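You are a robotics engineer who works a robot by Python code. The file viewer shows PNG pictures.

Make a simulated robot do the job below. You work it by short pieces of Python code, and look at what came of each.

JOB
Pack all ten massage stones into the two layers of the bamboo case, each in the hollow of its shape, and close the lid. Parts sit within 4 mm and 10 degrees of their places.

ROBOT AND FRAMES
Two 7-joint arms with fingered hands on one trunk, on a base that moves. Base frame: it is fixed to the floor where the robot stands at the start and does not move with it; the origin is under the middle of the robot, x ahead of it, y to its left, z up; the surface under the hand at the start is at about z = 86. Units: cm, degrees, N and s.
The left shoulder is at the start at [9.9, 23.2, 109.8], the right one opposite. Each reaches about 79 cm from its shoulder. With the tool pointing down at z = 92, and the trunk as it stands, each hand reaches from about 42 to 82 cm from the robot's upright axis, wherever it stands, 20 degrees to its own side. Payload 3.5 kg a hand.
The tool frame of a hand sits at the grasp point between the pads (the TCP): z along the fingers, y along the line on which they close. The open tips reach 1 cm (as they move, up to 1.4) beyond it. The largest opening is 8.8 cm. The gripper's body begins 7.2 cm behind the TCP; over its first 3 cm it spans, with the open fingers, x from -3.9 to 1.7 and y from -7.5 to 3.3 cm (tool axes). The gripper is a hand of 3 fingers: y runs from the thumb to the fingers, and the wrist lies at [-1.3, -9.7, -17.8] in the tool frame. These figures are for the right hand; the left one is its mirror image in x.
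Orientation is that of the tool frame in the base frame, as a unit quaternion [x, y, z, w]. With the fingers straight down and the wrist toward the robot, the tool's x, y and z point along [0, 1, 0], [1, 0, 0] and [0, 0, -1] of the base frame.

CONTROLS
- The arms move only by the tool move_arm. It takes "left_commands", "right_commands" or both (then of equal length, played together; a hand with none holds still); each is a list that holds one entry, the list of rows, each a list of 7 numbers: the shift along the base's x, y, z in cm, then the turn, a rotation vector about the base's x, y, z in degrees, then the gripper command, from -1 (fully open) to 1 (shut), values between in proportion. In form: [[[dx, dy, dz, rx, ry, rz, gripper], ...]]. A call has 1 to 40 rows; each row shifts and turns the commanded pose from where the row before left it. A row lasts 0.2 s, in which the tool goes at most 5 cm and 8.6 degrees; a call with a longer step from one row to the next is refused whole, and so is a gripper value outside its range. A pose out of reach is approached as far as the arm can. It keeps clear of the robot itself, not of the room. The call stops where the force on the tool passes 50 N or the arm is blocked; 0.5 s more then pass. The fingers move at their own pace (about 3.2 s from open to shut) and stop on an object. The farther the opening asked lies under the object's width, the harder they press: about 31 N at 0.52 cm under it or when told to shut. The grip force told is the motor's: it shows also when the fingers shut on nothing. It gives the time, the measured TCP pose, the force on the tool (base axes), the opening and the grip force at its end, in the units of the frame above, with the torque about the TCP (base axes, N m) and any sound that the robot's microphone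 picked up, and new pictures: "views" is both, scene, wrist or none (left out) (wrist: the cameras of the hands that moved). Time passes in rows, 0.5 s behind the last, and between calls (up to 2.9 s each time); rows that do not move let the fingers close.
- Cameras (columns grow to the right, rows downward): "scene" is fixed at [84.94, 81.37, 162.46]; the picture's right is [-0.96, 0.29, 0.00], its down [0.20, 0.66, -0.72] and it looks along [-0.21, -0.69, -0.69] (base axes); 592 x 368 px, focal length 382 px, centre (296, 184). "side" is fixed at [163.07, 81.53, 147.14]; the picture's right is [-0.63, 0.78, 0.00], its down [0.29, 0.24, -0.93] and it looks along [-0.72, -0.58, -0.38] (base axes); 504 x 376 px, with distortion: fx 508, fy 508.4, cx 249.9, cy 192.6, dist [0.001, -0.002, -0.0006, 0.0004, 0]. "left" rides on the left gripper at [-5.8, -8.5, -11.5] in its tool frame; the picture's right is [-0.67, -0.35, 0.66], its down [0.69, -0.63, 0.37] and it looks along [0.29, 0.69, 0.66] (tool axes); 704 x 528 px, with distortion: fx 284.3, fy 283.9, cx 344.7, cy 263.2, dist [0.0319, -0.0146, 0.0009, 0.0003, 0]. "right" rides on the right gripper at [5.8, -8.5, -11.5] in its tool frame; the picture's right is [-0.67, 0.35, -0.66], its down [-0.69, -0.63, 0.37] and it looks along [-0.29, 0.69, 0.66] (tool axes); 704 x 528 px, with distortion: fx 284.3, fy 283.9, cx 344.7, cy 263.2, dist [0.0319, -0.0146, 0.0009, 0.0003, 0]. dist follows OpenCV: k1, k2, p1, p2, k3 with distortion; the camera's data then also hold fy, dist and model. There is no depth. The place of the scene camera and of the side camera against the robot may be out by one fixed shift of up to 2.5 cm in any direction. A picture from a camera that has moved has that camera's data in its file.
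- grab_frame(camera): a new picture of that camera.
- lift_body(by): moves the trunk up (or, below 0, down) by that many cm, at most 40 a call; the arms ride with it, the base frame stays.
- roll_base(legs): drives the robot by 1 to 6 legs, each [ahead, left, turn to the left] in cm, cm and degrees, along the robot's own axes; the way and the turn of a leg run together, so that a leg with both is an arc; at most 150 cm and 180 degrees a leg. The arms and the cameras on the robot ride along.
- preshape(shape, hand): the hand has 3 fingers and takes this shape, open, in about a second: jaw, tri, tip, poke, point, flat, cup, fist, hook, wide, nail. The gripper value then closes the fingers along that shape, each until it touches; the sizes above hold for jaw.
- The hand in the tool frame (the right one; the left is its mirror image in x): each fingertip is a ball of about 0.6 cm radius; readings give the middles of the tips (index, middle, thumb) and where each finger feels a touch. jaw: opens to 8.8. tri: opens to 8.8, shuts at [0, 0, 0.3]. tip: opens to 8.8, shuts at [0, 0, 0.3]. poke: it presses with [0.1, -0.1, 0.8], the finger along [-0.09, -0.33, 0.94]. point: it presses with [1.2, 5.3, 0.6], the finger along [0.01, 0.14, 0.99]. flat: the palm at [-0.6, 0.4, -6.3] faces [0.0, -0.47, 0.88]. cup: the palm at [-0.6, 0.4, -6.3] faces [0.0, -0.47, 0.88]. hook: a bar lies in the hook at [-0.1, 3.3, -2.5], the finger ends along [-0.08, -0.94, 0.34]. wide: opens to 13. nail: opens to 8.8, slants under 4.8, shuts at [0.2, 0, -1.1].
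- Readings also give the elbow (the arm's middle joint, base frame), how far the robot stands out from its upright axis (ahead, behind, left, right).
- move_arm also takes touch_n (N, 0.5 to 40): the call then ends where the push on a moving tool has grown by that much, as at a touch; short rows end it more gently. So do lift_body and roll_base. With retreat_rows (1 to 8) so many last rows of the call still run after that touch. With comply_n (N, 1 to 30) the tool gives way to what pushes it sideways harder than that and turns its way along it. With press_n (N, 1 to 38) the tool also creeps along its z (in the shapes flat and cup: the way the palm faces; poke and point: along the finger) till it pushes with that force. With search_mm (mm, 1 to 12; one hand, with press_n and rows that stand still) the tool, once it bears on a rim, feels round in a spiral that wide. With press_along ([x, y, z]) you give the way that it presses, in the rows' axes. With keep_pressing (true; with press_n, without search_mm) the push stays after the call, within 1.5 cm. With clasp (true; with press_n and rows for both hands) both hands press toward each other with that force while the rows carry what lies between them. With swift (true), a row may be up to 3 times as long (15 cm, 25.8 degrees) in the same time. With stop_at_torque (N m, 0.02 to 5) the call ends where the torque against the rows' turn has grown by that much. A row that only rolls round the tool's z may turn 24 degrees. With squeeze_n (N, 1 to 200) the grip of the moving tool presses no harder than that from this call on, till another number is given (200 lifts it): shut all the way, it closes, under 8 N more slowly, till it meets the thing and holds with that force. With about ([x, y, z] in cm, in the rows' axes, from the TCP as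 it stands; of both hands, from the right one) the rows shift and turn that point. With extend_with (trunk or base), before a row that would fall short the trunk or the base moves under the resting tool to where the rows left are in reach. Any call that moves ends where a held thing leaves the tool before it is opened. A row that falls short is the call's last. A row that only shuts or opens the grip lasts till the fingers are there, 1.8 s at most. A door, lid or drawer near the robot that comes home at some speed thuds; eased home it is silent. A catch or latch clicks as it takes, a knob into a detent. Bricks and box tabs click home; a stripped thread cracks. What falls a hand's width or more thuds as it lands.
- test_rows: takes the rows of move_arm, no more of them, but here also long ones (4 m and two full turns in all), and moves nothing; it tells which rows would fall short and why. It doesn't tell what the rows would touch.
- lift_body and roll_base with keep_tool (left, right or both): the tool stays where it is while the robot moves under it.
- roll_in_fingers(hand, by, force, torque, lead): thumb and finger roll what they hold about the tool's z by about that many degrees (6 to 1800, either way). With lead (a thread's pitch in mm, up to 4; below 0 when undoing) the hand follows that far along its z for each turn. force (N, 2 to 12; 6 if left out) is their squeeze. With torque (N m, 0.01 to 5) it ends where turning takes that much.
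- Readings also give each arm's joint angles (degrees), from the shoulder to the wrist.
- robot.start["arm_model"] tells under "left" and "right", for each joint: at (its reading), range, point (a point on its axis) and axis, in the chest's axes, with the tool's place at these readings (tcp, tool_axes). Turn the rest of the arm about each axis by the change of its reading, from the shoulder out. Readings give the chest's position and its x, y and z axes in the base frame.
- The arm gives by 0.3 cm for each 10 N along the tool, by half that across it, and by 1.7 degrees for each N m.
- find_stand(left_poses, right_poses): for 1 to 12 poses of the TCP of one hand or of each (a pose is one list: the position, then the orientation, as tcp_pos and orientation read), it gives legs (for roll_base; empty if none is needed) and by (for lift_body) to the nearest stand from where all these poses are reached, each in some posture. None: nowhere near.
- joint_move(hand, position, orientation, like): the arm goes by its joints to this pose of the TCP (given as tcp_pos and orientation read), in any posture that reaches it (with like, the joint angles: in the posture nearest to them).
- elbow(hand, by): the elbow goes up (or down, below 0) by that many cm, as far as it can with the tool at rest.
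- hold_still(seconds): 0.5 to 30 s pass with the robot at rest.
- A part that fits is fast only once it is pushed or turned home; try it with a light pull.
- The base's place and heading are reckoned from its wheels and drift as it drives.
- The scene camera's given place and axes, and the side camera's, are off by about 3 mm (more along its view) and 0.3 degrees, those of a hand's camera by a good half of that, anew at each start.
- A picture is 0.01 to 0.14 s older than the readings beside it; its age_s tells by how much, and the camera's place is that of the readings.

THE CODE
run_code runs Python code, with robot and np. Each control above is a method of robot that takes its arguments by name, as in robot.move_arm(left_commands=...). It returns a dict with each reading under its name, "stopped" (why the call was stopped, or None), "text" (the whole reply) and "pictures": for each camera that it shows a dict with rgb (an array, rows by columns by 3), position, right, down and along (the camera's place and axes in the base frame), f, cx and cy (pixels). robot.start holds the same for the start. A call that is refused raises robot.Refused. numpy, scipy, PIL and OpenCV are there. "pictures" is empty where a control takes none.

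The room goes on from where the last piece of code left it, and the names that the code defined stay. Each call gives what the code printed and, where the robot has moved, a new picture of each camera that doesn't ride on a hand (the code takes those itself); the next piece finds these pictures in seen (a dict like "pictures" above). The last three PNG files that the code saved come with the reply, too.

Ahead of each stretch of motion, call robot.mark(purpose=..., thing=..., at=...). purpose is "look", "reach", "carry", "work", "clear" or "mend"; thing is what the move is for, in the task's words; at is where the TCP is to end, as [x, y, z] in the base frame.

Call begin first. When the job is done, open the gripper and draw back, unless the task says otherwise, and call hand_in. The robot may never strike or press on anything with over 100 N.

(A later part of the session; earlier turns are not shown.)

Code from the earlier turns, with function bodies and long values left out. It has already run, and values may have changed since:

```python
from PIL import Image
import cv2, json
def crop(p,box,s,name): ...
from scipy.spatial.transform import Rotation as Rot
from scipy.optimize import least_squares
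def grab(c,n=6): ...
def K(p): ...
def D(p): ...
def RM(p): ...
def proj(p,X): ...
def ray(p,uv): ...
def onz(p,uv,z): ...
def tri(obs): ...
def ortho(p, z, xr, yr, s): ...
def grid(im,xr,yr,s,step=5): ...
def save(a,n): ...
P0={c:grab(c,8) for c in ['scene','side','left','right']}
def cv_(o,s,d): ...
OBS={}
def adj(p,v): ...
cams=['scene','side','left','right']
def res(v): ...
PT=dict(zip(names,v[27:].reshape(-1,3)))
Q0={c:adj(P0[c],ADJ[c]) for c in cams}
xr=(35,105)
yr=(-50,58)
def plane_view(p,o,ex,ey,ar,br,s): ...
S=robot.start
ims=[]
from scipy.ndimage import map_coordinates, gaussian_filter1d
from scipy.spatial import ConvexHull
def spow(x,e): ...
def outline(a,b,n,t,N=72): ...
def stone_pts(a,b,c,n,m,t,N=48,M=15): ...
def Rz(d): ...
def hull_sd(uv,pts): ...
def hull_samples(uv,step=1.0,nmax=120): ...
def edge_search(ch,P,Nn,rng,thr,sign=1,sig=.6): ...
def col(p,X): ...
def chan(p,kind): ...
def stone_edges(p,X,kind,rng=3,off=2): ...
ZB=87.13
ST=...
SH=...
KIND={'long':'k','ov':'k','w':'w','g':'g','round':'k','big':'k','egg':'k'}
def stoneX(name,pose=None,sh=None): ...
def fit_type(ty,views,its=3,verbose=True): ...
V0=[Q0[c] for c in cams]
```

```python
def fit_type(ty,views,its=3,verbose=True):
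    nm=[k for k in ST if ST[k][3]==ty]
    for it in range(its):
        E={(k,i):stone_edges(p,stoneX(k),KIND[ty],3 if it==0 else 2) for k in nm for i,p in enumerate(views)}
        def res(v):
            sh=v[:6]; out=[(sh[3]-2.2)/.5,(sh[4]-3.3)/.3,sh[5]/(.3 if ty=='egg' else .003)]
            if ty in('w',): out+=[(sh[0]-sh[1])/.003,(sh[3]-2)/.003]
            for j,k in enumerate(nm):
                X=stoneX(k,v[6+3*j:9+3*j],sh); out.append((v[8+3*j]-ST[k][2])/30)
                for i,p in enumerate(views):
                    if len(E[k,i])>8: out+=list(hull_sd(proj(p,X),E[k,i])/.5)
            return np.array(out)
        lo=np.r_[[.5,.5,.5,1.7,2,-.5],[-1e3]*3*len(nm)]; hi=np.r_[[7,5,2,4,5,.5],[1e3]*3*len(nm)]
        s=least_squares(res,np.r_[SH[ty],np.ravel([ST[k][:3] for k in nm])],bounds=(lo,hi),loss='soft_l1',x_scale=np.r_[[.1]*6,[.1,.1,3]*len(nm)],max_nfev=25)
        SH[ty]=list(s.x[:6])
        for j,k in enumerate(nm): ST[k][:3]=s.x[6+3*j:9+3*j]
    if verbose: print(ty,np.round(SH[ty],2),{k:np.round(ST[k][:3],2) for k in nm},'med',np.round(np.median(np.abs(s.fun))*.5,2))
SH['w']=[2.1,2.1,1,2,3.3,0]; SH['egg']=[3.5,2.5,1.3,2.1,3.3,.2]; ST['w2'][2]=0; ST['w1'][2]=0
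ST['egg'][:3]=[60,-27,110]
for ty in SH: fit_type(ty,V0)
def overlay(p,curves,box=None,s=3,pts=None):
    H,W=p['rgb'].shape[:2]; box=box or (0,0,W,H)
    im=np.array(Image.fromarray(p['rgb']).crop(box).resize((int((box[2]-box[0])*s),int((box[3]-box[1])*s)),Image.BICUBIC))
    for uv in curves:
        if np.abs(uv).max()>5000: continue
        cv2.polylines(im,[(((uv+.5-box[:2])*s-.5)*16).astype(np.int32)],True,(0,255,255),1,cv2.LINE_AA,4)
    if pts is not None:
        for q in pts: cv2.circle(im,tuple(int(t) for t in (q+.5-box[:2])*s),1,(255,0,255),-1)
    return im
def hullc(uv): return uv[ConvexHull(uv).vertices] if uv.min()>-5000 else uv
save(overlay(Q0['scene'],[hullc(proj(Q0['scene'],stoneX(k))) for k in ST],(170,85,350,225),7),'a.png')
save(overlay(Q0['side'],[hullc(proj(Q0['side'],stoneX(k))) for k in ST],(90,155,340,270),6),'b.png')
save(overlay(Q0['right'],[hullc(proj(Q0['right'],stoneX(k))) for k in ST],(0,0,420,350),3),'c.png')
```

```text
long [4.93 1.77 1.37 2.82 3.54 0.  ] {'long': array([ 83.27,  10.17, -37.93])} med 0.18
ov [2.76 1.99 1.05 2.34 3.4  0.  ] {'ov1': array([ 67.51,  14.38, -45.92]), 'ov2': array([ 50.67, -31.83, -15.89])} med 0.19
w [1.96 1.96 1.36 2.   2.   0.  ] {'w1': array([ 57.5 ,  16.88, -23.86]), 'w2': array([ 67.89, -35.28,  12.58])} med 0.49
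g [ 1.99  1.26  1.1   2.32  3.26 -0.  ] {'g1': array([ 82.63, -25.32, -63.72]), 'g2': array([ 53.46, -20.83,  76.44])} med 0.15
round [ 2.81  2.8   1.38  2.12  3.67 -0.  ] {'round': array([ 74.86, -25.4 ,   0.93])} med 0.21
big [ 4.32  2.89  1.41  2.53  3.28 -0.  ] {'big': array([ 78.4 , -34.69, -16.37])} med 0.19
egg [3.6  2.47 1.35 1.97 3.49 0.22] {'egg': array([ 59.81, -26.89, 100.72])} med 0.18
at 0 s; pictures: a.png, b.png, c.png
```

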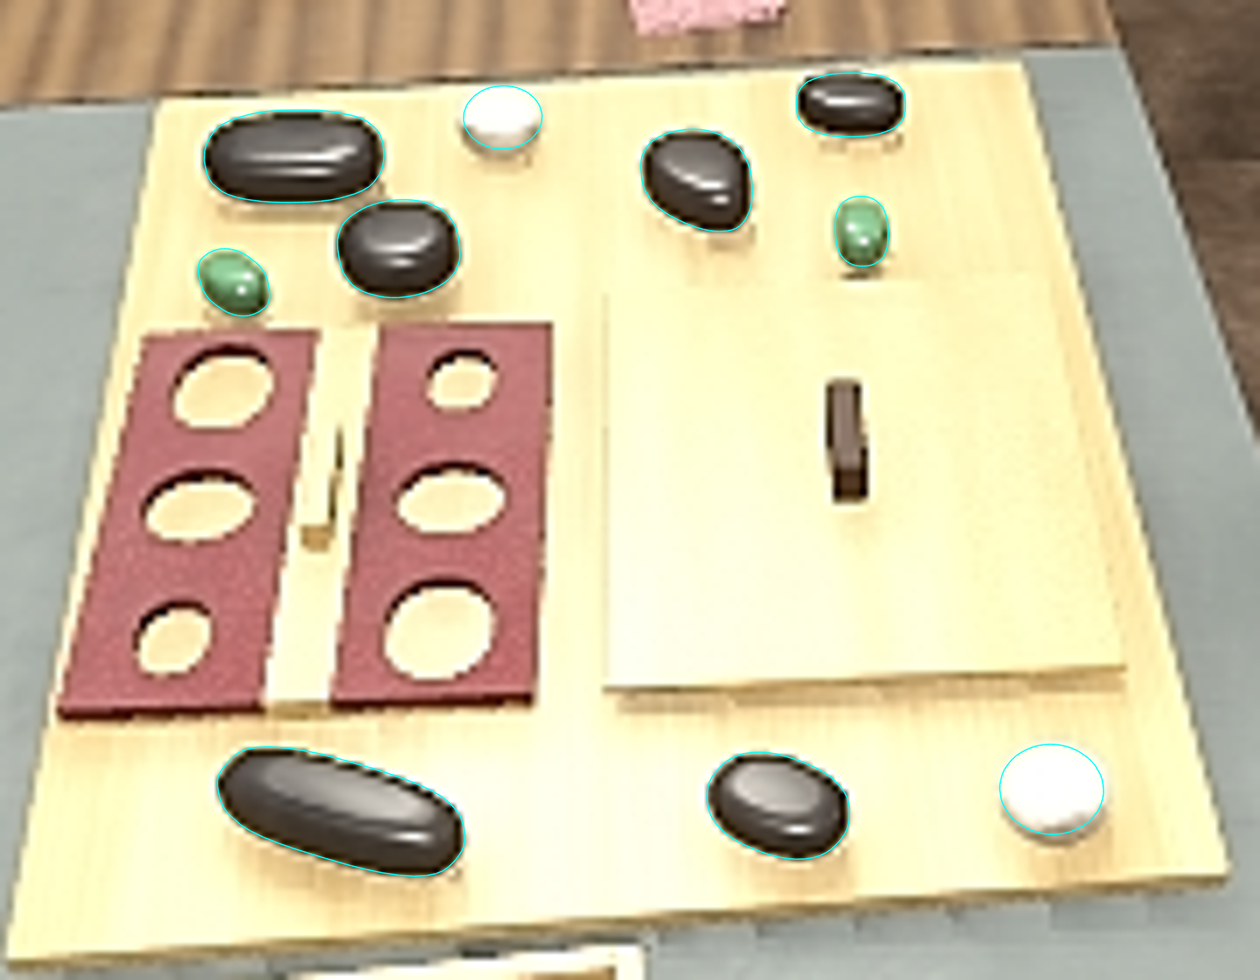

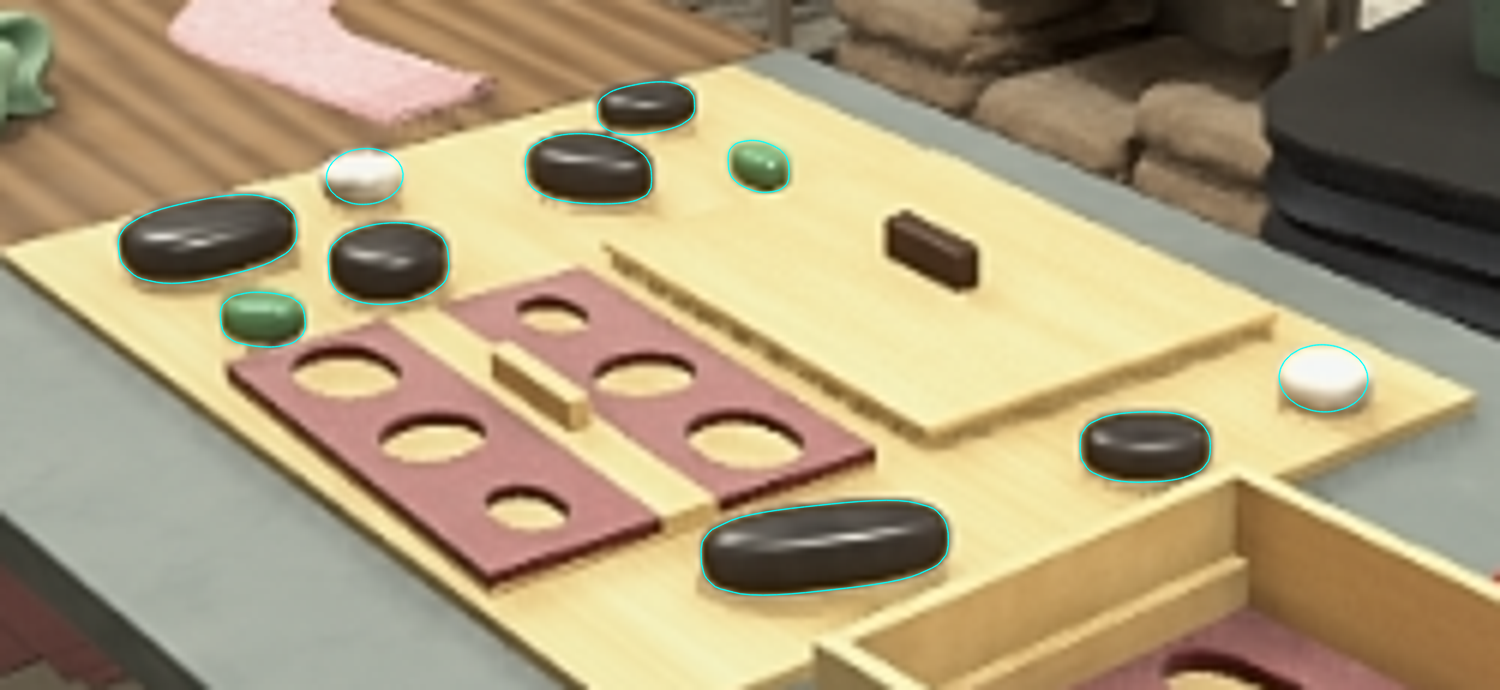

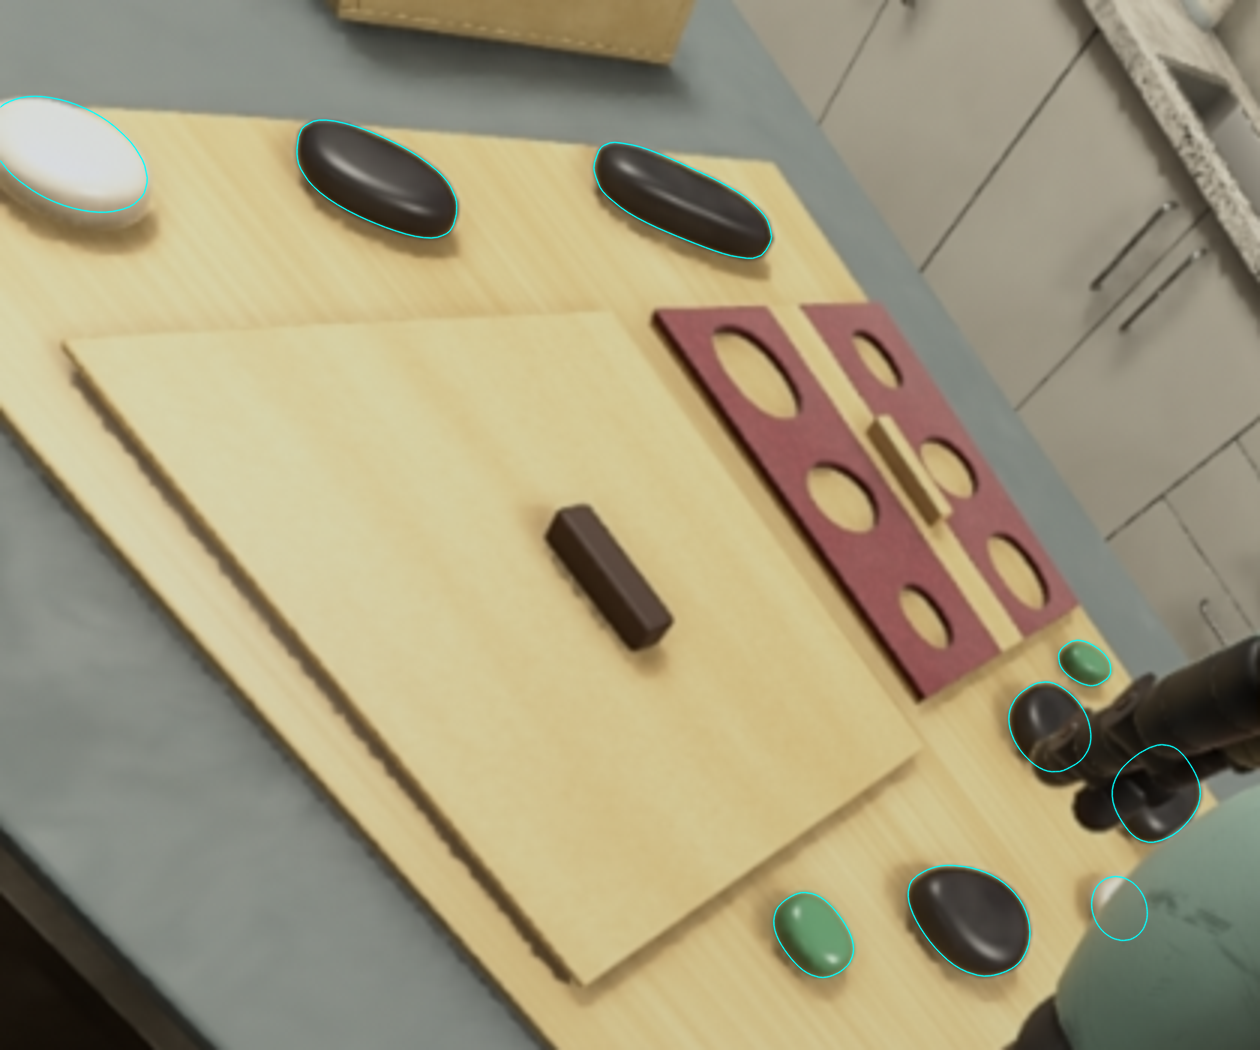

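```python
def chan(p,kind):
    f=p['rgb'].astype(float); Y=f@[.3,.59,.11]
    if kind=='k': return Y
    if kind=='g': return f[...,0]
    if kind=='G': return f[...,1]
    return 400*(f[...,0]-f[...,2])/(f[...,0]+f[...,2]+20)
SH['w']=[2.1,2.1,1.05,2,3.3,0]; fit_type('w',V0[1:])
def rectfit(c): # FL,FR,NL,NR
    FL,FR,NL,NR=[np.array(x)[:2] for x in c]; ctr=(FL+FR+NL+NR)/4
    ex=(FL+FR-NL-NR)/2; ey=(FL+NL-FR-NR)/2
    return ctr,np.degrees(np.arctan2(ex[1],ex[0])),np.degrees(np.arctan2(-ey[0],ey[1])),np.linalg.norm(ex),np.linalg.norm(ey)
PT['lNR']=onz(Q0['right'],OBS['right']['lNR'],88.22)[0]
for g in 'tclb': print(g,rectfit([PT[g+k] for k in('FL','FR','NL','NR')]))
HO={'long':[81.8,30.8,80,5.1,2.0,2.7,0],'egg':[83.7,42,-100,3.8,2.7,2,.2],'round':[91,29,0,3,3,2,0],'big':[92.9,40.6,80,4.5,3.1,2.6,0],
'ovN':[78,1,76,3,2.25,2.3,0],'wN':[75.9,-7,0,2.3,2.3,2,0],'gN':[73.9,-15,76,2.15,1.55,2.3,0],'gF':[88.1,-1.6,76,2.15,1.55,2.3,0],'wF':[86.1,-9.6,0,2.3,2.3,2,0],'ovF':[84.1,-17.6,76,3,2.25,2.3,0]}
HZ={'case':[88.0,87.2],'tray':[88.3,87.7]}
GRP={'case':['long','egg','round','big'],'tray':['ovN','wN','gN','gF','wF','ovF']}
def holX(h,z):
    o=outline(*h[3:7],N=64); return np.c_[o,np.zeros(len(o))]@Rz(h[2]).T+[h[0],h[1],z]
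def isred(c): return (c[:,0]>1.3*c[:,1])&(c[:,2]>.8*c[:,1])
def isyel(c): return (c[:,0]>120)&(c[:,1]>.66*c[:,0])&(c[:,0]-c[:,2]>20)
def hol_edges(p,h,zt,zb,rng=2.5):
    ut=proj(p,holX(h,zt)); ub=proj(p,holX(h,zb)); z=np.zeros((0,2))
    if min(ut.min(),ub.min())<-300 or ut.max()>1200: return z,z
    a,I=cv2.intersectConvexConvex(hullc(ut).astype(np.float32),hullc(ub).astype(np.float32))
    if a<5: return z,z
    Pp,Nn=hull_samples(I.reshape(-1,2).astype(float)); Y=chan(p,'k')
    E,ok=edge_search(Y,Pp,Nn,rng,12,-1)
    ok&=isred(col(p,E+2*Nn))&isyel(col(p,E-1.5*Nn))
    P2,N2=hull_samples(ut); m=hull_sd(ub,P2)>2.5
    E2,ok2=edge_search(Y,P2,N2,min(rng,2),6,1); ok2&=m&isred(col(p,E2+2*N2))
    return E[ok],E2[ok2]
def fit_hol(g,views,its=3):
    nm=GRP[g]
    for it in range(its):
        E={(k,i):hol_edges(p,HO[k],*HZ[g]) for k in nm for i,p in enumerate(views)}
        def res(v):
            out=[]
            for j,k in enumerate(nm):
                h=v[2+7*j:9+7*j]; out+=[(h[2]-HO[k][2])/20,(h[5]-2.2)/.5,h[6]/(.3 if k=='egg' else .003)]
                Xt,Xb=holX(h,v[0]),holX(h,v[1])
                for i,p in enumerate(views):
                    e,e2=E[k,i]
                    if len(e)>5:
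                        ut=proj(p,Xt)
                        out+=list(np.maximum(hull_sd(ut,e),hull_sd(proj(p,Xb),e))/.5)
                        if len(e2): out+=list(hull_sd(ut,e2)/.7)
            return np.array(out)
        s=least_squares(res,np.r_[HZ[g],np.ravel([HO[k] for k in nm])],loss='soft_l1',x_scale=np.r_[.1,.1,[.1,.1,3,.1,.1,.1,.05]*len(nm)],max_nfev=10)
        HZ[g]=list(s.x[:2])
        for j,k in enumerate(nm): HO[k]=list(s.x[2+7*j:9+7*j])
    print(g,np.round(HZ[g],2),'med',np.median(np.abs(s.fun))*.5)
    for k in nm: print(' ',k,np.round(HO[k],2),[len(E[k,i][0]) for i in range(len(views))])
fit_hol('case',V0); fit_hol('tray',V0)
def holcurves(p,g): return [proj(p,holX(HO[k],HZ[g][0])) for k in GRP[g]]
save(overlay(Q0['scene'],holcurves(Q0['scene'],'case')+holcurves(Q0['scene'],'tray'),(150,125,290,360),5),'a.png')
save(overlay(Q0['side'],holcurves(Q0['side'],'case')+holcurves(Q0['side'],'tray'),(120,190,400,360),5),'b.png')
for g,pre in(('case','c'),('tray','t')):
    c,a1,a2,_,_=rectfit([PT[pre+k] for k in('FL','FR','NL','NR')])
    for k in GRP[g]: print(k,(Rz(-(a1+a2)/2)[:2,:2]@(np.array(HO[k][:2])-c)).round(2))
# handles, ledge
def pk(c,o,s,uv): return (Q0[c],(o[0]+uv[0]/s-.5,o[1]+uv[1]/s-.5))
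L=lambda uv:pk('left',(260,0),3,uv); Rr=lambda uv:pk('right',(0,0),3,uv); Sd=lambda uv:pk('side',(80,155),6,uv); Sc=lambda uv:pk('scene',(140,80),5,uv); Sd2=lambda uv:pk('side',(215,220),7,uv)
print('tray handle top L',tri([L((605,296)),Rr((883,417)),Sd((641,397)),Sc((376,401))]))
print('tray handle top R',tri([L((712,208)),Rr((945,515)),Sd((561,346))]))
print('lid handle top L',tri([L((831,457)),Rr((573,508)),Sd((1030,252)),Sc((757,354))]))
print('lid handle top R',tri([L((971,366)),Rr((661,625)),Sd((955,214)),Sc((752,296))]))
print('ledge front top N',tri([Sd2((581,202)),Sc((593,773))]),'felt corner',tri([Sd2((582,252)),Sc((593,801))]))
```

```text
w [2.05 2.05 1.15 2.   3.5  0.  ] {'w1': array([ 57.37,  16.8 , -30.42]), 'w2': array([ 67.99, -35.48,   8.  ])} med 0.44
t (array([80.94, -8.46]), np.float64(-14.114711822852778), np.float64(-14.00281158046016), np.float64(18.360807554120342), np.float64(24.365765706418312))
c (array([87.29, 35.31]), np.float64(-9.69357347597382), np.float64(-9.617472152419849), np.float64(20.697376372981203), np.float64(26.588992348549116))
l (array([59.21, -4.35]), np.float64(-13.022854186229631), np.float64(-13.250000783443577), np.float64(20.546424865156407), np.float64(26.60057801426959))
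b (array([ 68.13, -11.31]), np.float64(-11.610434747378559), np.float64(-11.75655191430196), np.float64(44.72597293281093), np.float64(57.72888905407751))
case [87.84 87.59] med 0.15803210077449537
  long [81.64 30.52 80.08  4.83  1.93  2.96  0.  ] [89, 47, 32, 0]
  egg [  83.6    41.99 -100.15    3.55    2.6     2.05    0.2 ] [80, 22, 0, 0]
  round [90.94 28.86 19.5   2.97  2.8   2.    0.  ] [74, 8, 36, 0]
  big [92.9  40.45 78.65  4.43  2.96  2.5  -0.  ] [90, 4, 11, 0]
tray [88.24 87.62] med 0.13979248551996193
  ovN [77.85  0.78 75.26  2.94  2.19  2.28 -0.  ] [44, 33, 66, 70]
  wN [ 75.87  -7.15 -16.76   2.32   2.28   2.04   0.  ] [37, 34, 55, 60]
  gN [ 73.89 -15.09  76.89   2.15   1.49   2.23   0.  ] [25, 24, 41, 48]
  gF [88.12 -1.77 75.86  2.15  1.47  2.28 -0.  ] [30, 29, 38, 42]
  wF [ 86.12  -9.71 -14.2    2.32   2.26   2.12   0.  ] [38, 38, 27, 36]
  ovF [ 84.15 -17.66  76.38   2.94   2.18   2.27   0.  ] [38, 39, 59, 62]
long [-4.76 -5.67]
egg [-4.75  5.97]
round [ 4.68 -5.74]
big [4.67 6.01]
ovN [-5.24  8.22]
wN [-5.24  0.04]
gN [-5.23 -8.14]
gF [5.34 8.23]
wF [5.32 0.04]
ovF [ 5.35 -8.14]
tray handle top L (array([81.73, -5.09, 89.83]), [array([ 0.4, -0.2]), array([-0.8, -0.5]), array([-0. ,  0.4]), array([-0.2, -0.6])])
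tray handle top R (array([ 80.04, -11.78,  89.76]), [array([ 0.4, -0.4]), array([ 0.2, -0.4]), array([0.2, 0.3])])
lid handle top L (array([59.87, -1.49, 90.56]), [array([ 1.2, -0.2]), array([-0.3, -1.2]), array([-0.3, -0.2]), array([0.1, 0.4])])
lid handle top R (array([58.52, -7.12, 90.53]), [array([ 0.8, -0.4]), array([-0.1, -0.5]), array([0. , 0.2]), array([-0. , -0.1])])
ledge front top N (array([76.04, 25.31, 89.94]), [array([-0.1, -0.1]), array([0.1, 0.1])]) felt corner (array([76.22, 25.56, 88.22]), [array([-0., -0.]), array([0., 0.])])
at 0 s; pictures: a.png, b.png
```

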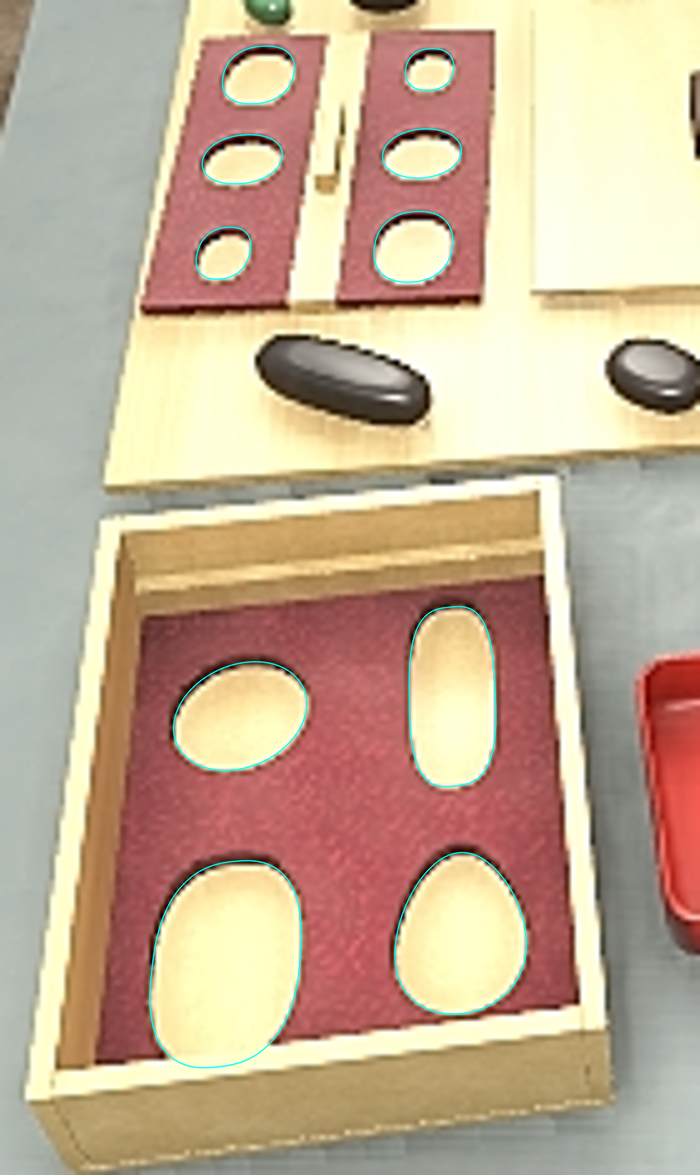

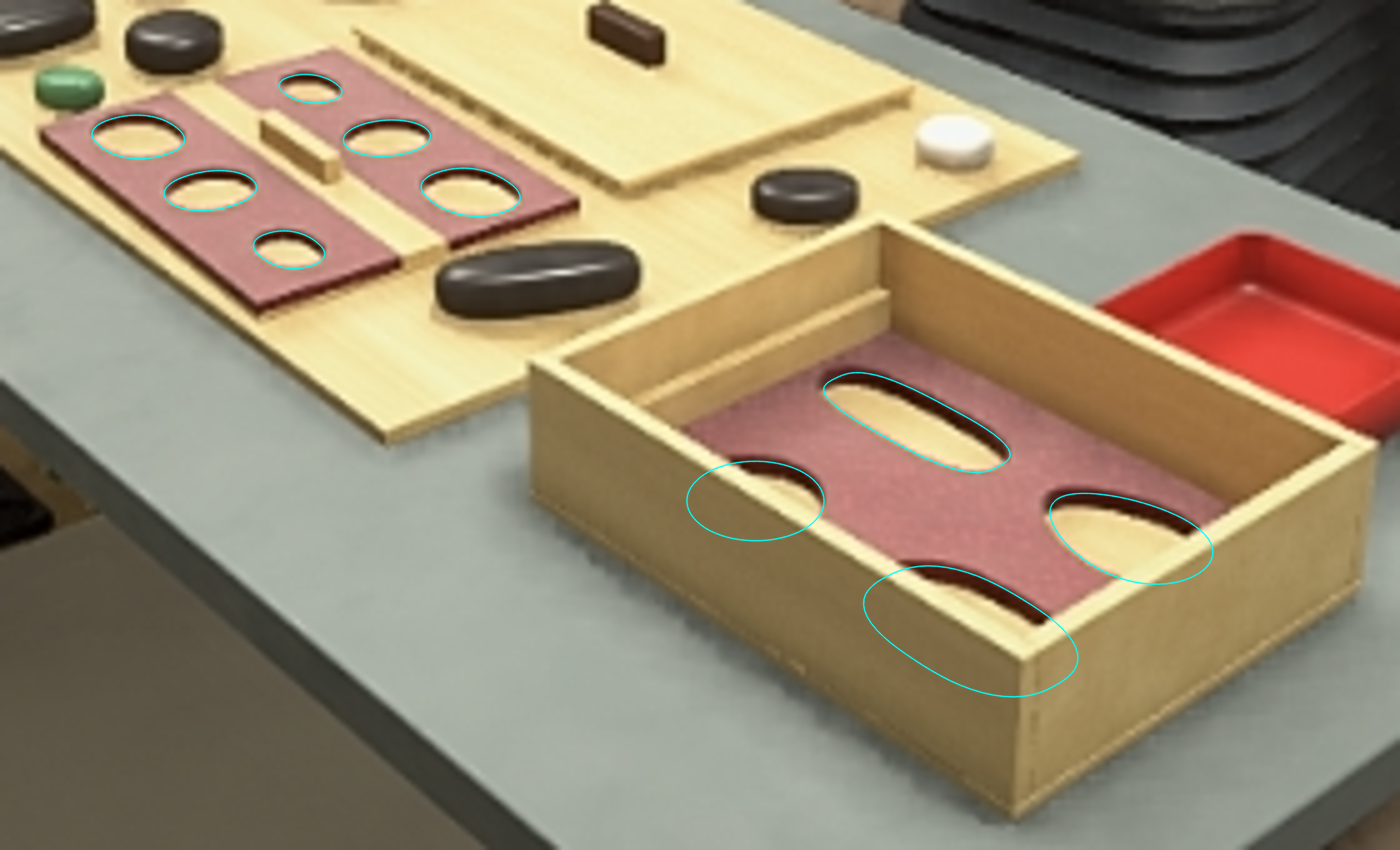

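```python
def isred(c): return ((c[:,0]>1.3*c[:,1])&(c[:,2]>.8*c[:,1]))|(c[:,0]>1.75*c[:,1])
HZ['case']=[88.2,87.1]
HO.update({'long':[81.64,30.5,80.3,5.1,2.0,2.8,0],'egg':[83.6,42,-99.7,3.8,2.7,2,.2],'round':[90.94,28.9,0,3.05,3.05,2,0],'big':[92.9,40.4,80.3,4.55,3.1,2.5,0]})
fit_hol('case',V0); fit_hol('tray',V0,1)
for g,pre in(('case','c'),('tray','t')):
    c,a1,a2,_,_=rectfit([PT[pre+k] for k in('FL','FR','NL','NR')])
    for k in GRP[g]: print(k,(Rz(-(a1+a2)/2)[:2,:2]@(np.array(HO[k][:2])-c)).round(2))
save(overlay(Q0['side'],holcurves(Q0['side'],'case')+holcurves(Q0['side'],'tray'),(120,190,400,360),5),'b.png')
R0=np.array([[0,1,0],[1,0,0],[0,0,-1.]]).T
def Rt(yaw,tilt=0): # yaw of tool y from base x ; tilt>0: fingers point forward
    return Rz(yaw)@Rot.from_euler('y',-tilt,degrees=True).as_matrix()@R0
def pose(p,yaw,tilt=0): return [float(t) for t in np.r_[p,Rot.from_matrix(Rt(yaw,tilt)).as_quat()]]
print(robot.find_stand(left_poses=[pose([92.9,40.4,89],-10),pose([83.3,10,89],52)]))
print(robot.find_stand(right_poses=[pose([92.9,40.4,89],-10),pose([78.4,-34.7,89],73)]))
print(robot.find_stand(left_poses=[pose([92.9,40.4,89],-10),pose([78.4,-34.7,89],-107)]))
import os,time; print(os.cpu_count())
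```

```text
case [87.98 87.06] med 0.131931753212774
  long [81.69 30.35 80.18  5.14  2.01  2.72  0.  ] [90, 82, 30, 0]
  egg [ 83.61  41.85 -99.68   3.76   2.65   2.03   0.21] [80, 47, 0, 0]
  round [90.95 28.73 -3.94  3.02  3.06  2.05  0.  ] [74, 22, 54, 0]
  big [92.93 40.3  80.7   4.58  3.03  2.52 -0.  ] [91, 30, 19, 0]
tray [88.24 87.61] med 0.1311534618867256
  ovN [77.85  0.78 75.21  2.95  2.19  2.26 -0.  ] [44, 34, 79, 85]
  wN [ 75.87  -7.15 -11.37   2.33   2.28   2.02   0.  ] [37, 34, 73, 67]
  gN [ 73.88 -15.08  75.97   2.12   1.48   2.35   0.  ] [25, 24, 70, 52]
  gF [88.12 -1.78 75.59  2.13  1.48  2.34 -0.  ] [30, 29, 47, 46]
  wF [ 86.12  -9.71 -15.15   2.32   2.25   2.12   0.  ] [38, 38, 40, 36]
  ovF [ 84.15 -17.66  76.1    2.93   2.18   2.29   0.  ] [38, 39, 86, 63]
long [-4.69 -5.83]
egg [-4.72  5.84]
round [ 4.72 -5.87]
big [4.73 5.87]
ovN [-5.24  8.22]
wN [-5.24  0.04]
gN [-5.24 -8.13]
gF [5.34 8.23]
wF [5.33 0.05]
ovF [ 5.35 -8.14]
{'stopped': None, 'text': 'legs: [[15.0, 15.0, 0.0], [0.0, 0.0, -30.0]]\nby: -10.0', 'legs': [[15.0, 15.0, 0.0], [0.0, 0.0, -30.0]], 'by': -10.0, 'pictures': {}}
{'stopped': None, 'text': 'legs: None\nby: None', 'legs': None, 'by': None, 'pictures': {}}
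{'stopped': None, 'text': 'legs: [[22.5, 22.5, 0.0], [0.0, 0.0, -90.0]]\nby: 0.0', 'legs': [[22.5, 22.5, 0.0], [0.0, 0.0, -90.0]], 'by': 0.0, 'pictures': {}}
2
at 0 s; pictures: scene, side, b.png
```

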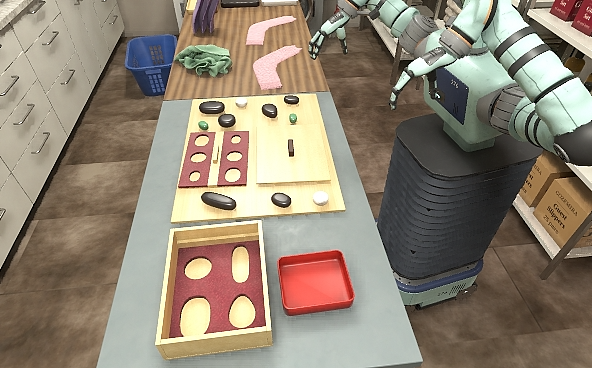

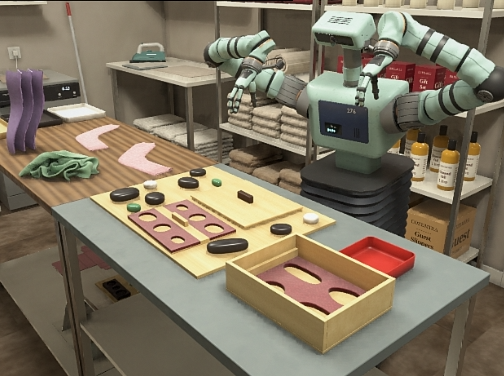

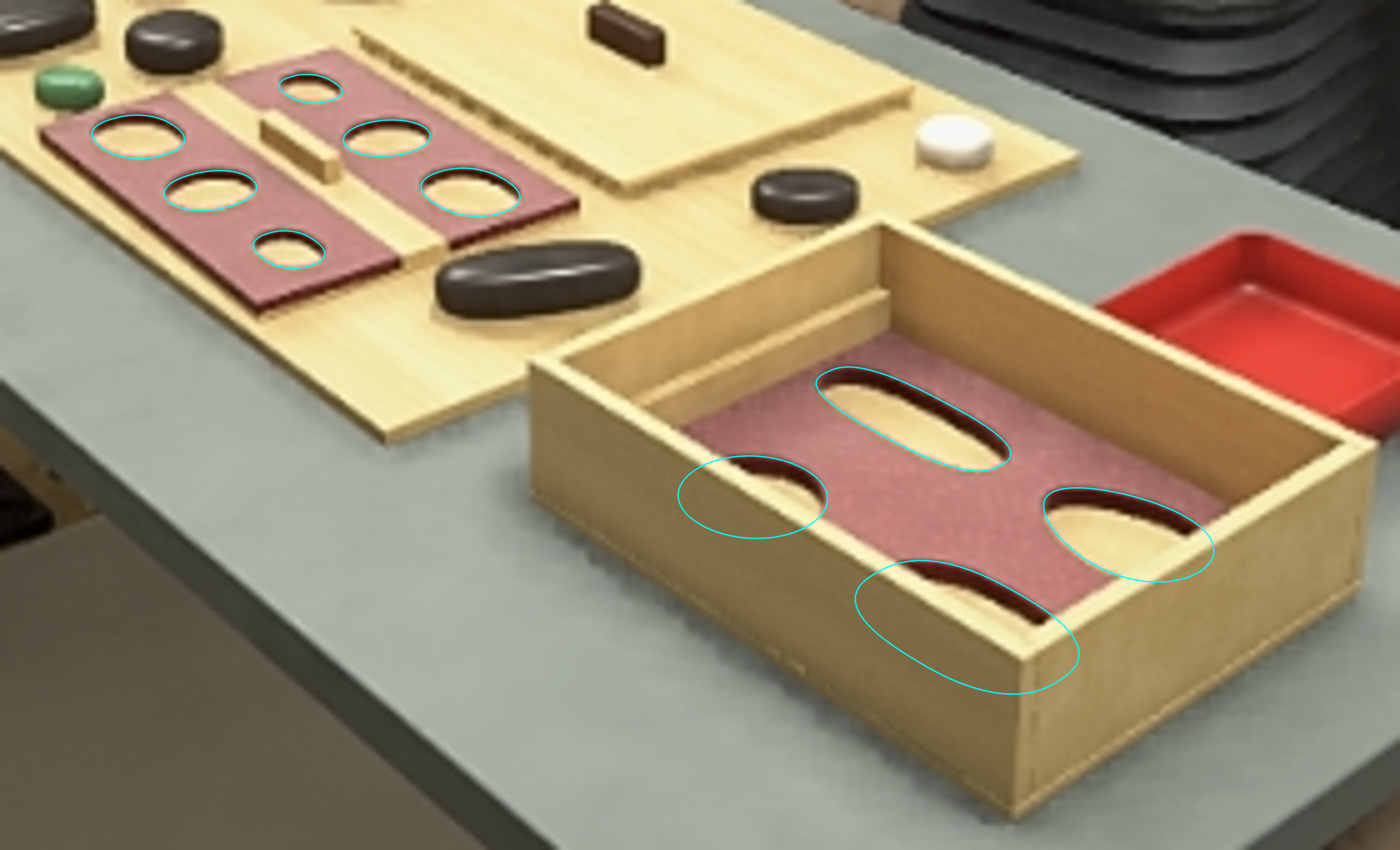

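```python
AM=S['arm_model']
def rod(a,t):
    Kx=np.array([[0,-a[2],a[1]],[a[2],0,-a[0]],[-a[1],a[0],0]]); return np.eye(3)+np.sin(t)*Kx+(1-np.cos(t))*Kx@Kx
AMn={h:dict(at=np.radians(AM[h]['at']),rng=np.radians(AM[h]['range']),pt=np.array(AM[h]['point']),ax=np.array(AM[h]['axis'])/np.linalg.norm(AM[h]['axis'],axis=1,keepdims=True),tcp=np.array(AM[h]['tcp']),R=np.array(AM[h]['tool_axes']).T) for h in AM}
def fk(h,q):
    m=AMn[h]; R=np.eye(3); t=np.zeros(3); Ps=[];As=[]
    for i in range(7):
        Ps.append(R@m['pt'][i]+t); As.append(R@m['ax'][i])
        Ri=rod(m['ax'][i],q[i]-m['at'][i]); t=R@(m['pt'][i]-Ri@m['pt'][i])+t; R=R@Ri
    return R@m['tcp']+t,R@m['R'],np.array(Ps),np.array(As)
def rlog(R):
    c=np.clip((np.trace(R)-1)/2,-1,1); a=np.arccos(c); v=np.array([R[2,1]-R[1,2],R[0,2]-R[2,0],R[1,0]-R[0,1]])
    return v*(.5 if a<1e-6 else a/(2*np.sin(a)))
def ik(h,p,R,q,its=60):
    m=AMn[h]; q=q.copy(); lo=m['rng'][:,0]+.04; hi=m['rng'][:,1]-.04
    for it in range(its):
        pp,RR,Ps,As=fk(h,q); e=np.r_[p-pp,20*rlog(R@RR.T)]
        if np.linalg.norm(e)<.02: break
        J=np.vstack([np.cross(As,pp-Ps).T,20*As.T]); W=np.ones(7)
        for k in range(2):
            Jw=J*W; dq=W*(Jw.T@np.linalg.solve(Jw@Jw.T+2*np.eye(6),e))
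            bad=((q<=lo)&(dq<0))|((q>=hi)&(dq>0))
            if not bad.any(): break
            W[bad]=0
        dq*=min(1,.25/(np.abs(dq).max()+1e-9)); q=np.clip(q+dq,lo,hi)
    return q,np.linalg.norm(e)
CH_p=np.array(S['chest position']); CH_R=np.array(S['chest axes']).T
for h in('left','right'):
    p,R,Ps,As=fk(h,np.radians(S[h+'_joint angles'])); print(h,CH_R@p+CH_p); print((Ps@CH_R.T+CH_p).round(1)); print('in tool',((Ps-p)@R)[4:].round(1),(As@R)[4:].round(2))
def tochest(stand,p,R):
    x,y,hd,dz=stand; B=Rz(hd); cp=B@(CH_p+[0,0,dz])+[x,y,0]; cR=B@CH_R
    return cR.T@(np.array(p)-cp),cR.T@R
def follow(h,q,p1,R1,n=None):
    p0,R0_,_,_=fk(h,q); rv=rlog(R1@R0_.T); n=n or int(max(np.linalg.norm(p1-p0)/4,np.degrees(np.linalg.norm(rv))/8,1))+1
    w=0
    for i in range(1,n+1):
        q,e=ik(h,p0+(p1-p0)*i/n,Rot.from_rotvec(rv*i/n).as_matrix()@R0_,q,30); w=max(w,e)
    return q,e,w
# forward reach of left hand by yaw and lateral offset
for dz in(0,-8,8):
    print('dz',dz)
    for yaw in(-135,-110,-90,-60,-30,0,30,60,90):
        row=[]
        for y in(-30,-15,0,15,30,45,60):
            q=AMn['left']['at'].copy(); best=0
            q,e,w=follow('left',q,*tochest((0,0,0,dz),[55,20,89],Rt(yaw/2)))
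            q,e,w=follow('left',q,*tochest((0,0,0,dz),[44,y,89],Rt(yaw)))
            for x in range(44,92,2):
                q,e=ik('left',*tochest((0,0,0,dz),[x,y,89],Rt(yaw)),q,40)
                if e<.1: best=x
                elif best: break
            row.append(best)
        print(yaw,row)
print('plate',tri([(Q0['scene'],(290+424/4,525/4)),(Q0['side'],(170+526/4,690/4))]))
```

```text
left [ 39.35  21.45 117.83]
[[  7.5  17.3 107.5]
 [  9.9  23.2 109.8]
 [ 13.3  30.9 113. ]
 [ 22.8  47.4 122.5]
 [ 26.1  40.3 128.1]
 [ 29.6  22.8 135.6]
 [ 32.9  22.7 131.2]]
in tool [[ 18.9 -13.2 -10.3]
 [  1.3  -9.7 -17.8]
 [  1.3  -6.4 -13.4]] [[ 0.9  -0.18  0.39]
 [ 0.33 -0.94  0.08]
 [-0.   -0.6  -0.8 ]]
right [ 42.72 -18.04 110.62]
[[  7.5 -17.3 107.5]
 [  9.8 -23.1 109.9]
 [ 13.7 -30.6 113.3]
 [ 24.6 -46.2 122.8]
 [ 28.7 -38.1 125.8]
 [ 33.  -19.3 128.4]
 [ 36.3 -19.3 124. ]]
in tool [[-20.1 -13.9 -15.2]
 [ -1.3  -9.7 -17.8]
 [ -1.3  -6.4 -13.4]] [[ 0.97  0.22 -0.13]
 [ 0.65 -0.15  0.74]
 [ 0.    0.6   0.8 ]]
dz 0
-135 [0, 50, 58, 60, 0, 0, 0]
-110 [44, 56, 62, 64, 62, 56, 0]
-90 [48, 60, 66, 66, 64, 58, 0]
-60 [52, 64, 70, 72, 70, 64, 50]
-30 [52, 66, 74, 76, 74, 68, 58]
0 [0, 64, 74, 78, 78, 74, 64]
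30 [0, 60, 70, 76, 76, 74, 68]
60 [0, 52, 66, 72, 74, 72, 66]
90 [0, 0, 0, 66, 70, 68, 62]
dz -8
-135 [0, 50, 58, 0, 0, 0, 0]
-110 [0, 56, 62, 64, 62, 0, 0]
-90 [48, 60, 64, 66, 64, 58, 0]
-60 [52, 64, 70, 72, 70, 62, 50]
-30 [52, 66, 72, 76, 74, 68, 44]
0 [44, 64, 74, 78, 76, 72, 64]
30 [0, 60, 70, 76, 76, 74, 66]
60 [0, 52, 64, 72, 74, 72, 66]
90 [0, 0, 0, 66, 70, 68, 62]
dz 8
-135 [0, 50, 56, 60, 58, 52, 0]
-110 [0, 54, 60, 62, 60, 54, 0]
-90 [46, 58, 64, 66, 64, 56, 44]
-60 [50, 62, 70, 70, 68, 62, 50]
-30 [50, 66, 72, 74, 74, 68, 56]
0 [0, 64, 72, 76, 76, 72, 62]
30 [0, 58, 70, 74, 76, 74, 66]
60 [0, 50, 64, 70, 74, 72, 66]
90 [0, 0, 0, 66, 68, 68, 62]
plate (array([ 20.06, -10.03,  83.92]), [array([-0.7, -2.1]), array([1.3, 1.6])])
at 0 s; pictures: none, as the robot has not moved
```

```python
def P3(k,z): return [ST[k][0],ST[k][1],z]
def H3(k,z): return [HO[k][0],HO[k][1],z]
WP=[('ov1',P3('ov1',89),44),('ovN',H3('ovN',89),-14),('long',P3('long',89),52),('hlong',H3('long',89),-9.7),('w1',P3('w1',89),0),('wF',H3('wF',89),-14),
('round',P3('round',89),0),('hround',H3('round',89),62),('big',P3('big',89),-34),('hbig',H3('big',89),62),('egg',P3('egg',89),-79),('hegg',H3('egg',89),80),
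('g2',P3('g2',89),-14),('gN',H3('gN',89),-14),('ov2',P3('ov2',89),-106),('ovF',H3('ovF',89),-14),('g1',P3('g1',89),26),('gF',H3('gF',89),-14),('w2',P3('w2',89),-30),('wN',H3('wN',89),-14),
('tray',[80.9,-8.4,89],-14),('htray',[87.3,35.3,92],-9.7),('lid',[59.2,-4.3,89.5],-13),('hlid',[87.3,35.3,95],-9.7)]
TN=np.array([np.cos(np.radians(-11.3)),np.sin(np.radians(-11.3))]); TV=np.array([-TN[1],TN[0]])
# largest wrist distance from shoulder
rs=np.random.RandomState(0); 
def wrist_d(stand,p,yaw):
    pc,Rc=tochest(stand,p,Rt(yaw)); return np.linalg.norm(pc+Rc@np.array([-1.3,-9.7,-17.8])-AMn['right']['pt'][1])
q=AMn['right']['at'].copy()
for j4 in(2,15,30,45,60,90,120,144):
    q[3]=np.radians(j4); _,_,Ps,_=fk('right',q); print(j4,np.linalg.norm(Ps[5]-Ps[1]).round(1),end='; ')
print()
for hd in(20,30,40,50):
  for u in(11,13):
    best=None
    for v in np.arange(10,45,1.):
        xy=TN*u+TV*v; d=[wrist_d((xy[0],xy[1],hd,0),p,y) for _,p,y in WP]
        if best is None or max(d)<best[0]: best=(round(max(d),1),round(min(d),1),WP[int(np.argmin(d))][0],v,xy.round(1))
    print(hd,u,best)
xr=(-60,60); yr=(-50,70)
save(np.hstack([grid(ortho(Q0[c],z,(-30,35),(-32,32),9),(-30,35),(-32,32),9) for c,z in(('scene',86),('side',86))]),'a.png')
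save(grid(ortho(Q0['scene'],0,(-90,60),(-60,90),5),(-90,60),(-60,90),5,10),'b.png')
for c,uv in(('left',(650/3+260,1045/3)),('left',(703,736/3)),('right',(0,828/3)),('right',(620/3,1470/3))):
    X=onz(Q0[c],uv,86.5)[0]; print(X,X[:2]@TN)
```

```text
2 58.8; 15 59.0; 30 58.2; 45 56.4; 60 53.7; 90 45.6; 120 34.4; 144 23.7; 
20 11 (np.float64(58.5), np.float64(14.1), 'w1', np.float64(33.0), array([17.3, 30.2]))
20 13 (np.float64(56.9), np.float64(12.4), 'w1', np.float64(33.0), array([19.2, 29.8]))
30 11 (np.float64(56.7), np.float64(12.3), 'w1', np.float64(29.0), array([16.5, 26.3]))
30 13 (np.float64(55.0), np.float64(10.8), 'w1', np.float64(29.0), array([18.4, 25.9]))
40 11 (np.float64(55.4), np.float64(11.0), 'w1', np.float64(25.0), array([15.7, 22.4]))
40 13 (np.float64(53.9), np.float64(9.6), 'w1', np.float64(25.0), array([17.6, 22. ]))
50 11 (np.float64(55.0), np.float64(10.3), 'w1', np.float64(21.0), array([14.9, 18.4]))
50 13 (np.float64(53.4), np.float64(9.6), 'w1', np.float64(20.0), array([16.7, 17.1]))
[45.2  23.05 86.5 ] 39.80518872476763
[40.27 -1.55 86.5 ] 39.79277500224643
[40.67 -0.42 86.5 ] 39.96710718617726
[ 35.57 -26.44  86.5 ] 40.06180846058502
at 0 s; pictures: a.png, b.png
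```

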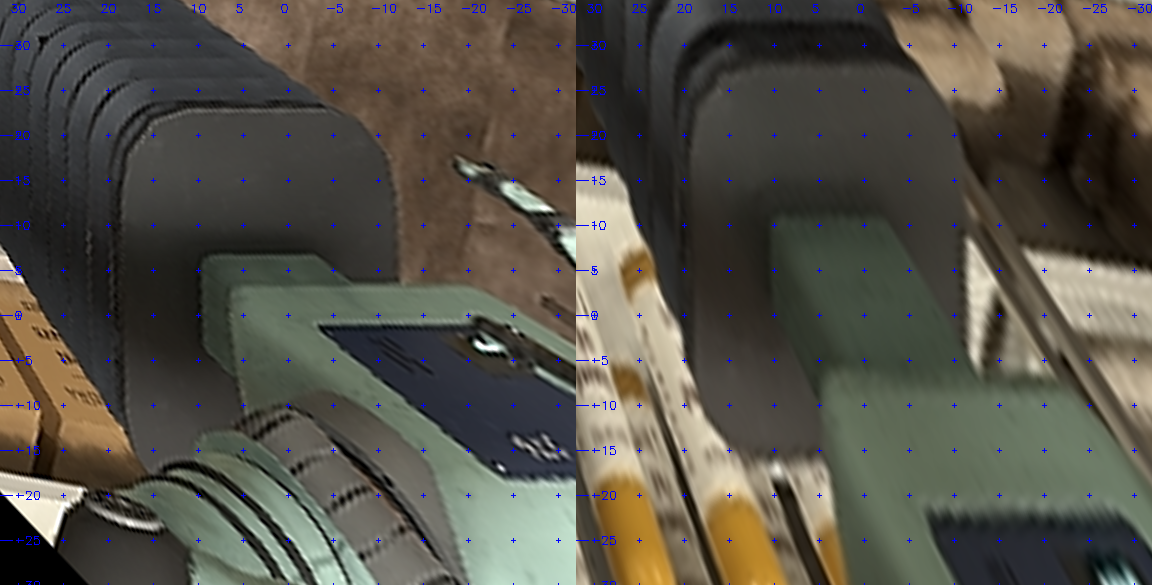

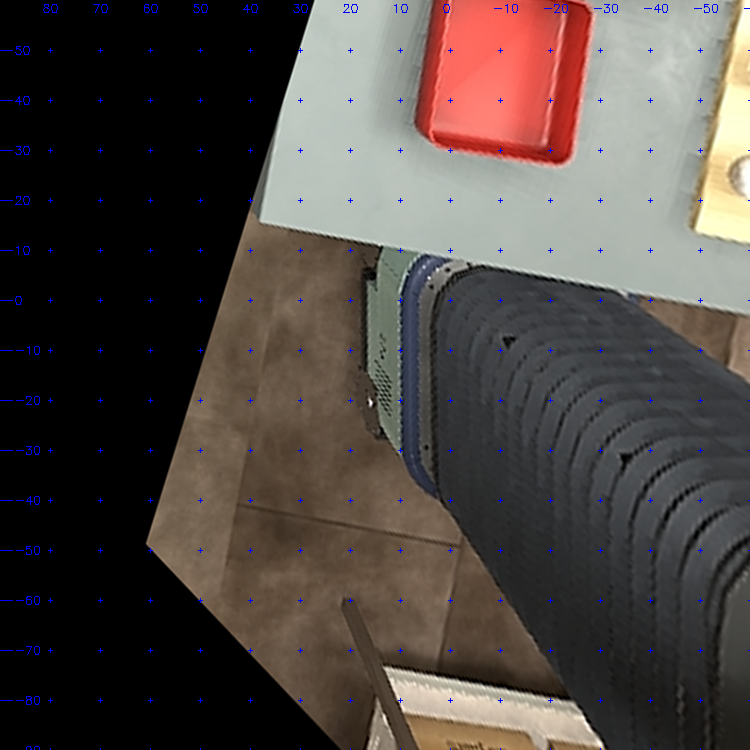

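```python
WD={k:(np.array(p,float),y) for k,p,y in WP}
def test_chain(stand,chain,show=True):
    x,y,hd=stand; p0=np.array(S['right_tcp_pos']); y0=0; rows=[]; lab=[]
    for k in chain:
        p,yaw=WD[k] if isinstance(k,str) else k
        for dz in((8,0,8) if isinstance(k,str) else (0,)):
            pr=Rz(-hd)@(np.array(p,float)-[x,y,0])+[0,0,dz]; yr=yaw-hd
            rows.append([*map(float,pr-p0),0,0,float(yr-y0),-1]); p0=pr; y0=yr; lab.append((k if isinstance(k,str) else 'via',dz))
    try:
        r=robot.test_rows(right_commands=[rows]); print([c if isinstance(c,str) else 'via' for c in chain],'->',r['text'])
        return r
    except robot.Refused as e: print('refused',e)
for stand in[(17.5,26,30),(16.6,22,40)]:
    print(stand,{k:round(float(wrist_d((*stand,0),*WD[k]))) for k in WD})
    r=test_chain(stand,['long','hlong','round','hround'])
    test_chain(stand,[([85,10,97],0),'big','hbig','egg',([80,5,97],0),'hegg'])
    test_chain(stand,[([85,10,97],0),'g1','gF','ov2','ovF','w2','wF','g2','gN'])
print(r.keys())
```

```text
(17.5, 26, 30) {'ov1': 24, 'ovN': 32, 'long': 42, 'hlong': 40, 'w1': 12, 'wF': 44, 'round': 47, 'hround': 51, 'big': 52, 'hbig': 56, 'egg': 34, 'hegg': 50, 'g2': 31, 'gN': 37, 'ov2': 36, 'ovF': 46, 'g1': 56, 'gF': 43, 'w2': 48, 'wN': 33, 'tray': 38, 'htray': 47, 'lid': 19, 'hlid': 47}
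['long', 'hlong', 'round', 'hround'] -> right hand would fall short: row 1, 2, 3, 4, 5, 7, 8, 9, 10, 11, 12 (row 1: joint 7 at its end (1 is at the shoulder); short by 13.6 cm and 9.0 degrees; another posture of the arm reaches the last pose; with extend_with the robot looks for a place from which the rows are in reach)
right fingertips at the last pose, as now bent (base frame): [[68.8, -31.5, 96.9], [69.6, -32.6, 96.8], [60.6, -37.2, 97.0]]
['via', 'big', 'hbig', 'egg', 'via', 'hegg'] -> right hand would fall short: row 4, 5, 6, 7, 8, 12, 13, 14 (row 4: joint 1, 7 at its end (1 is at the shoulder); short by 0.9 cm and 0.0 degrees; another posture of the arm reaches the last pose; with extend_with the robot looks for a place from which the rows are in reach)
right fingertips at the last pose, as now bent (base frame): [[67.9, -15.4, 96.9], [69.0, -16.3, 96.8], [61.9, -23.3, 97.0]]
refused row 23 goes too far
(16.6, 22, 40) {'ov1': 23, 'ovN': 31, 'long': 40, 'hlong': 39, 'w1': 10, 'wF': 42, 'round': 46, 'hround': 49, 'big': 51, 'hbig': 55, 'egg': 33, 'hegg': 49, 'g2': 31, 'gN': 35, 'ov2': 35, 'ovF': 45, 'g1': 55, 'gF': 41, 'w2': 47, 'wN': 32, 'tray': 37, 'htray': 46, 'lid': 18, 'hlid': 46}
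['long', 'hlong', 'round', 'hround'] -> right hand would fall short: row 1, 2, 3, 4, 7, 8, 9, 10, 11, 12 (row 1: joint 7 at its end (1 is at the shoulder); short by 14.8 cm and 4.0 degrees; another posture of the arm reaches the last pose; with extend_with the robot looks for a place from which the rows are in reach)
right fingertips at the last pose, as now bent (base frame): [[65.5, -40.5, 96.9], [66.2, -41.8, 96.8], [56.6, -44.7, 97.0]]
['via', 'big', 'hbig', 'egg', 'via', 'hegg'] -> right hand would fall short: row 5, 6, 7, 8, 9, 10, 12, 13, 14 (row 5: joint 7 at its end (1 is at the shoulder); short by 21.6 cm and 28.0 degrees; another posture of the arm reaches the last pose; with extend_with the robot looks for a place from which the rows are in reach)
right fingertips at the last pose, as now bent (base frame): [[67.4, -24.5, 96.9], [68.4, -25.5, 96.8], [60.2, -31.3, 97.0]]
refused row 23 goes too far
dict_keys(['stopped', 'text', 'right hand would fall short', 'right fingertips at the last pose, as now bent (base frame)', 'pictures'])
at 0 s; pictures: scene, side
```

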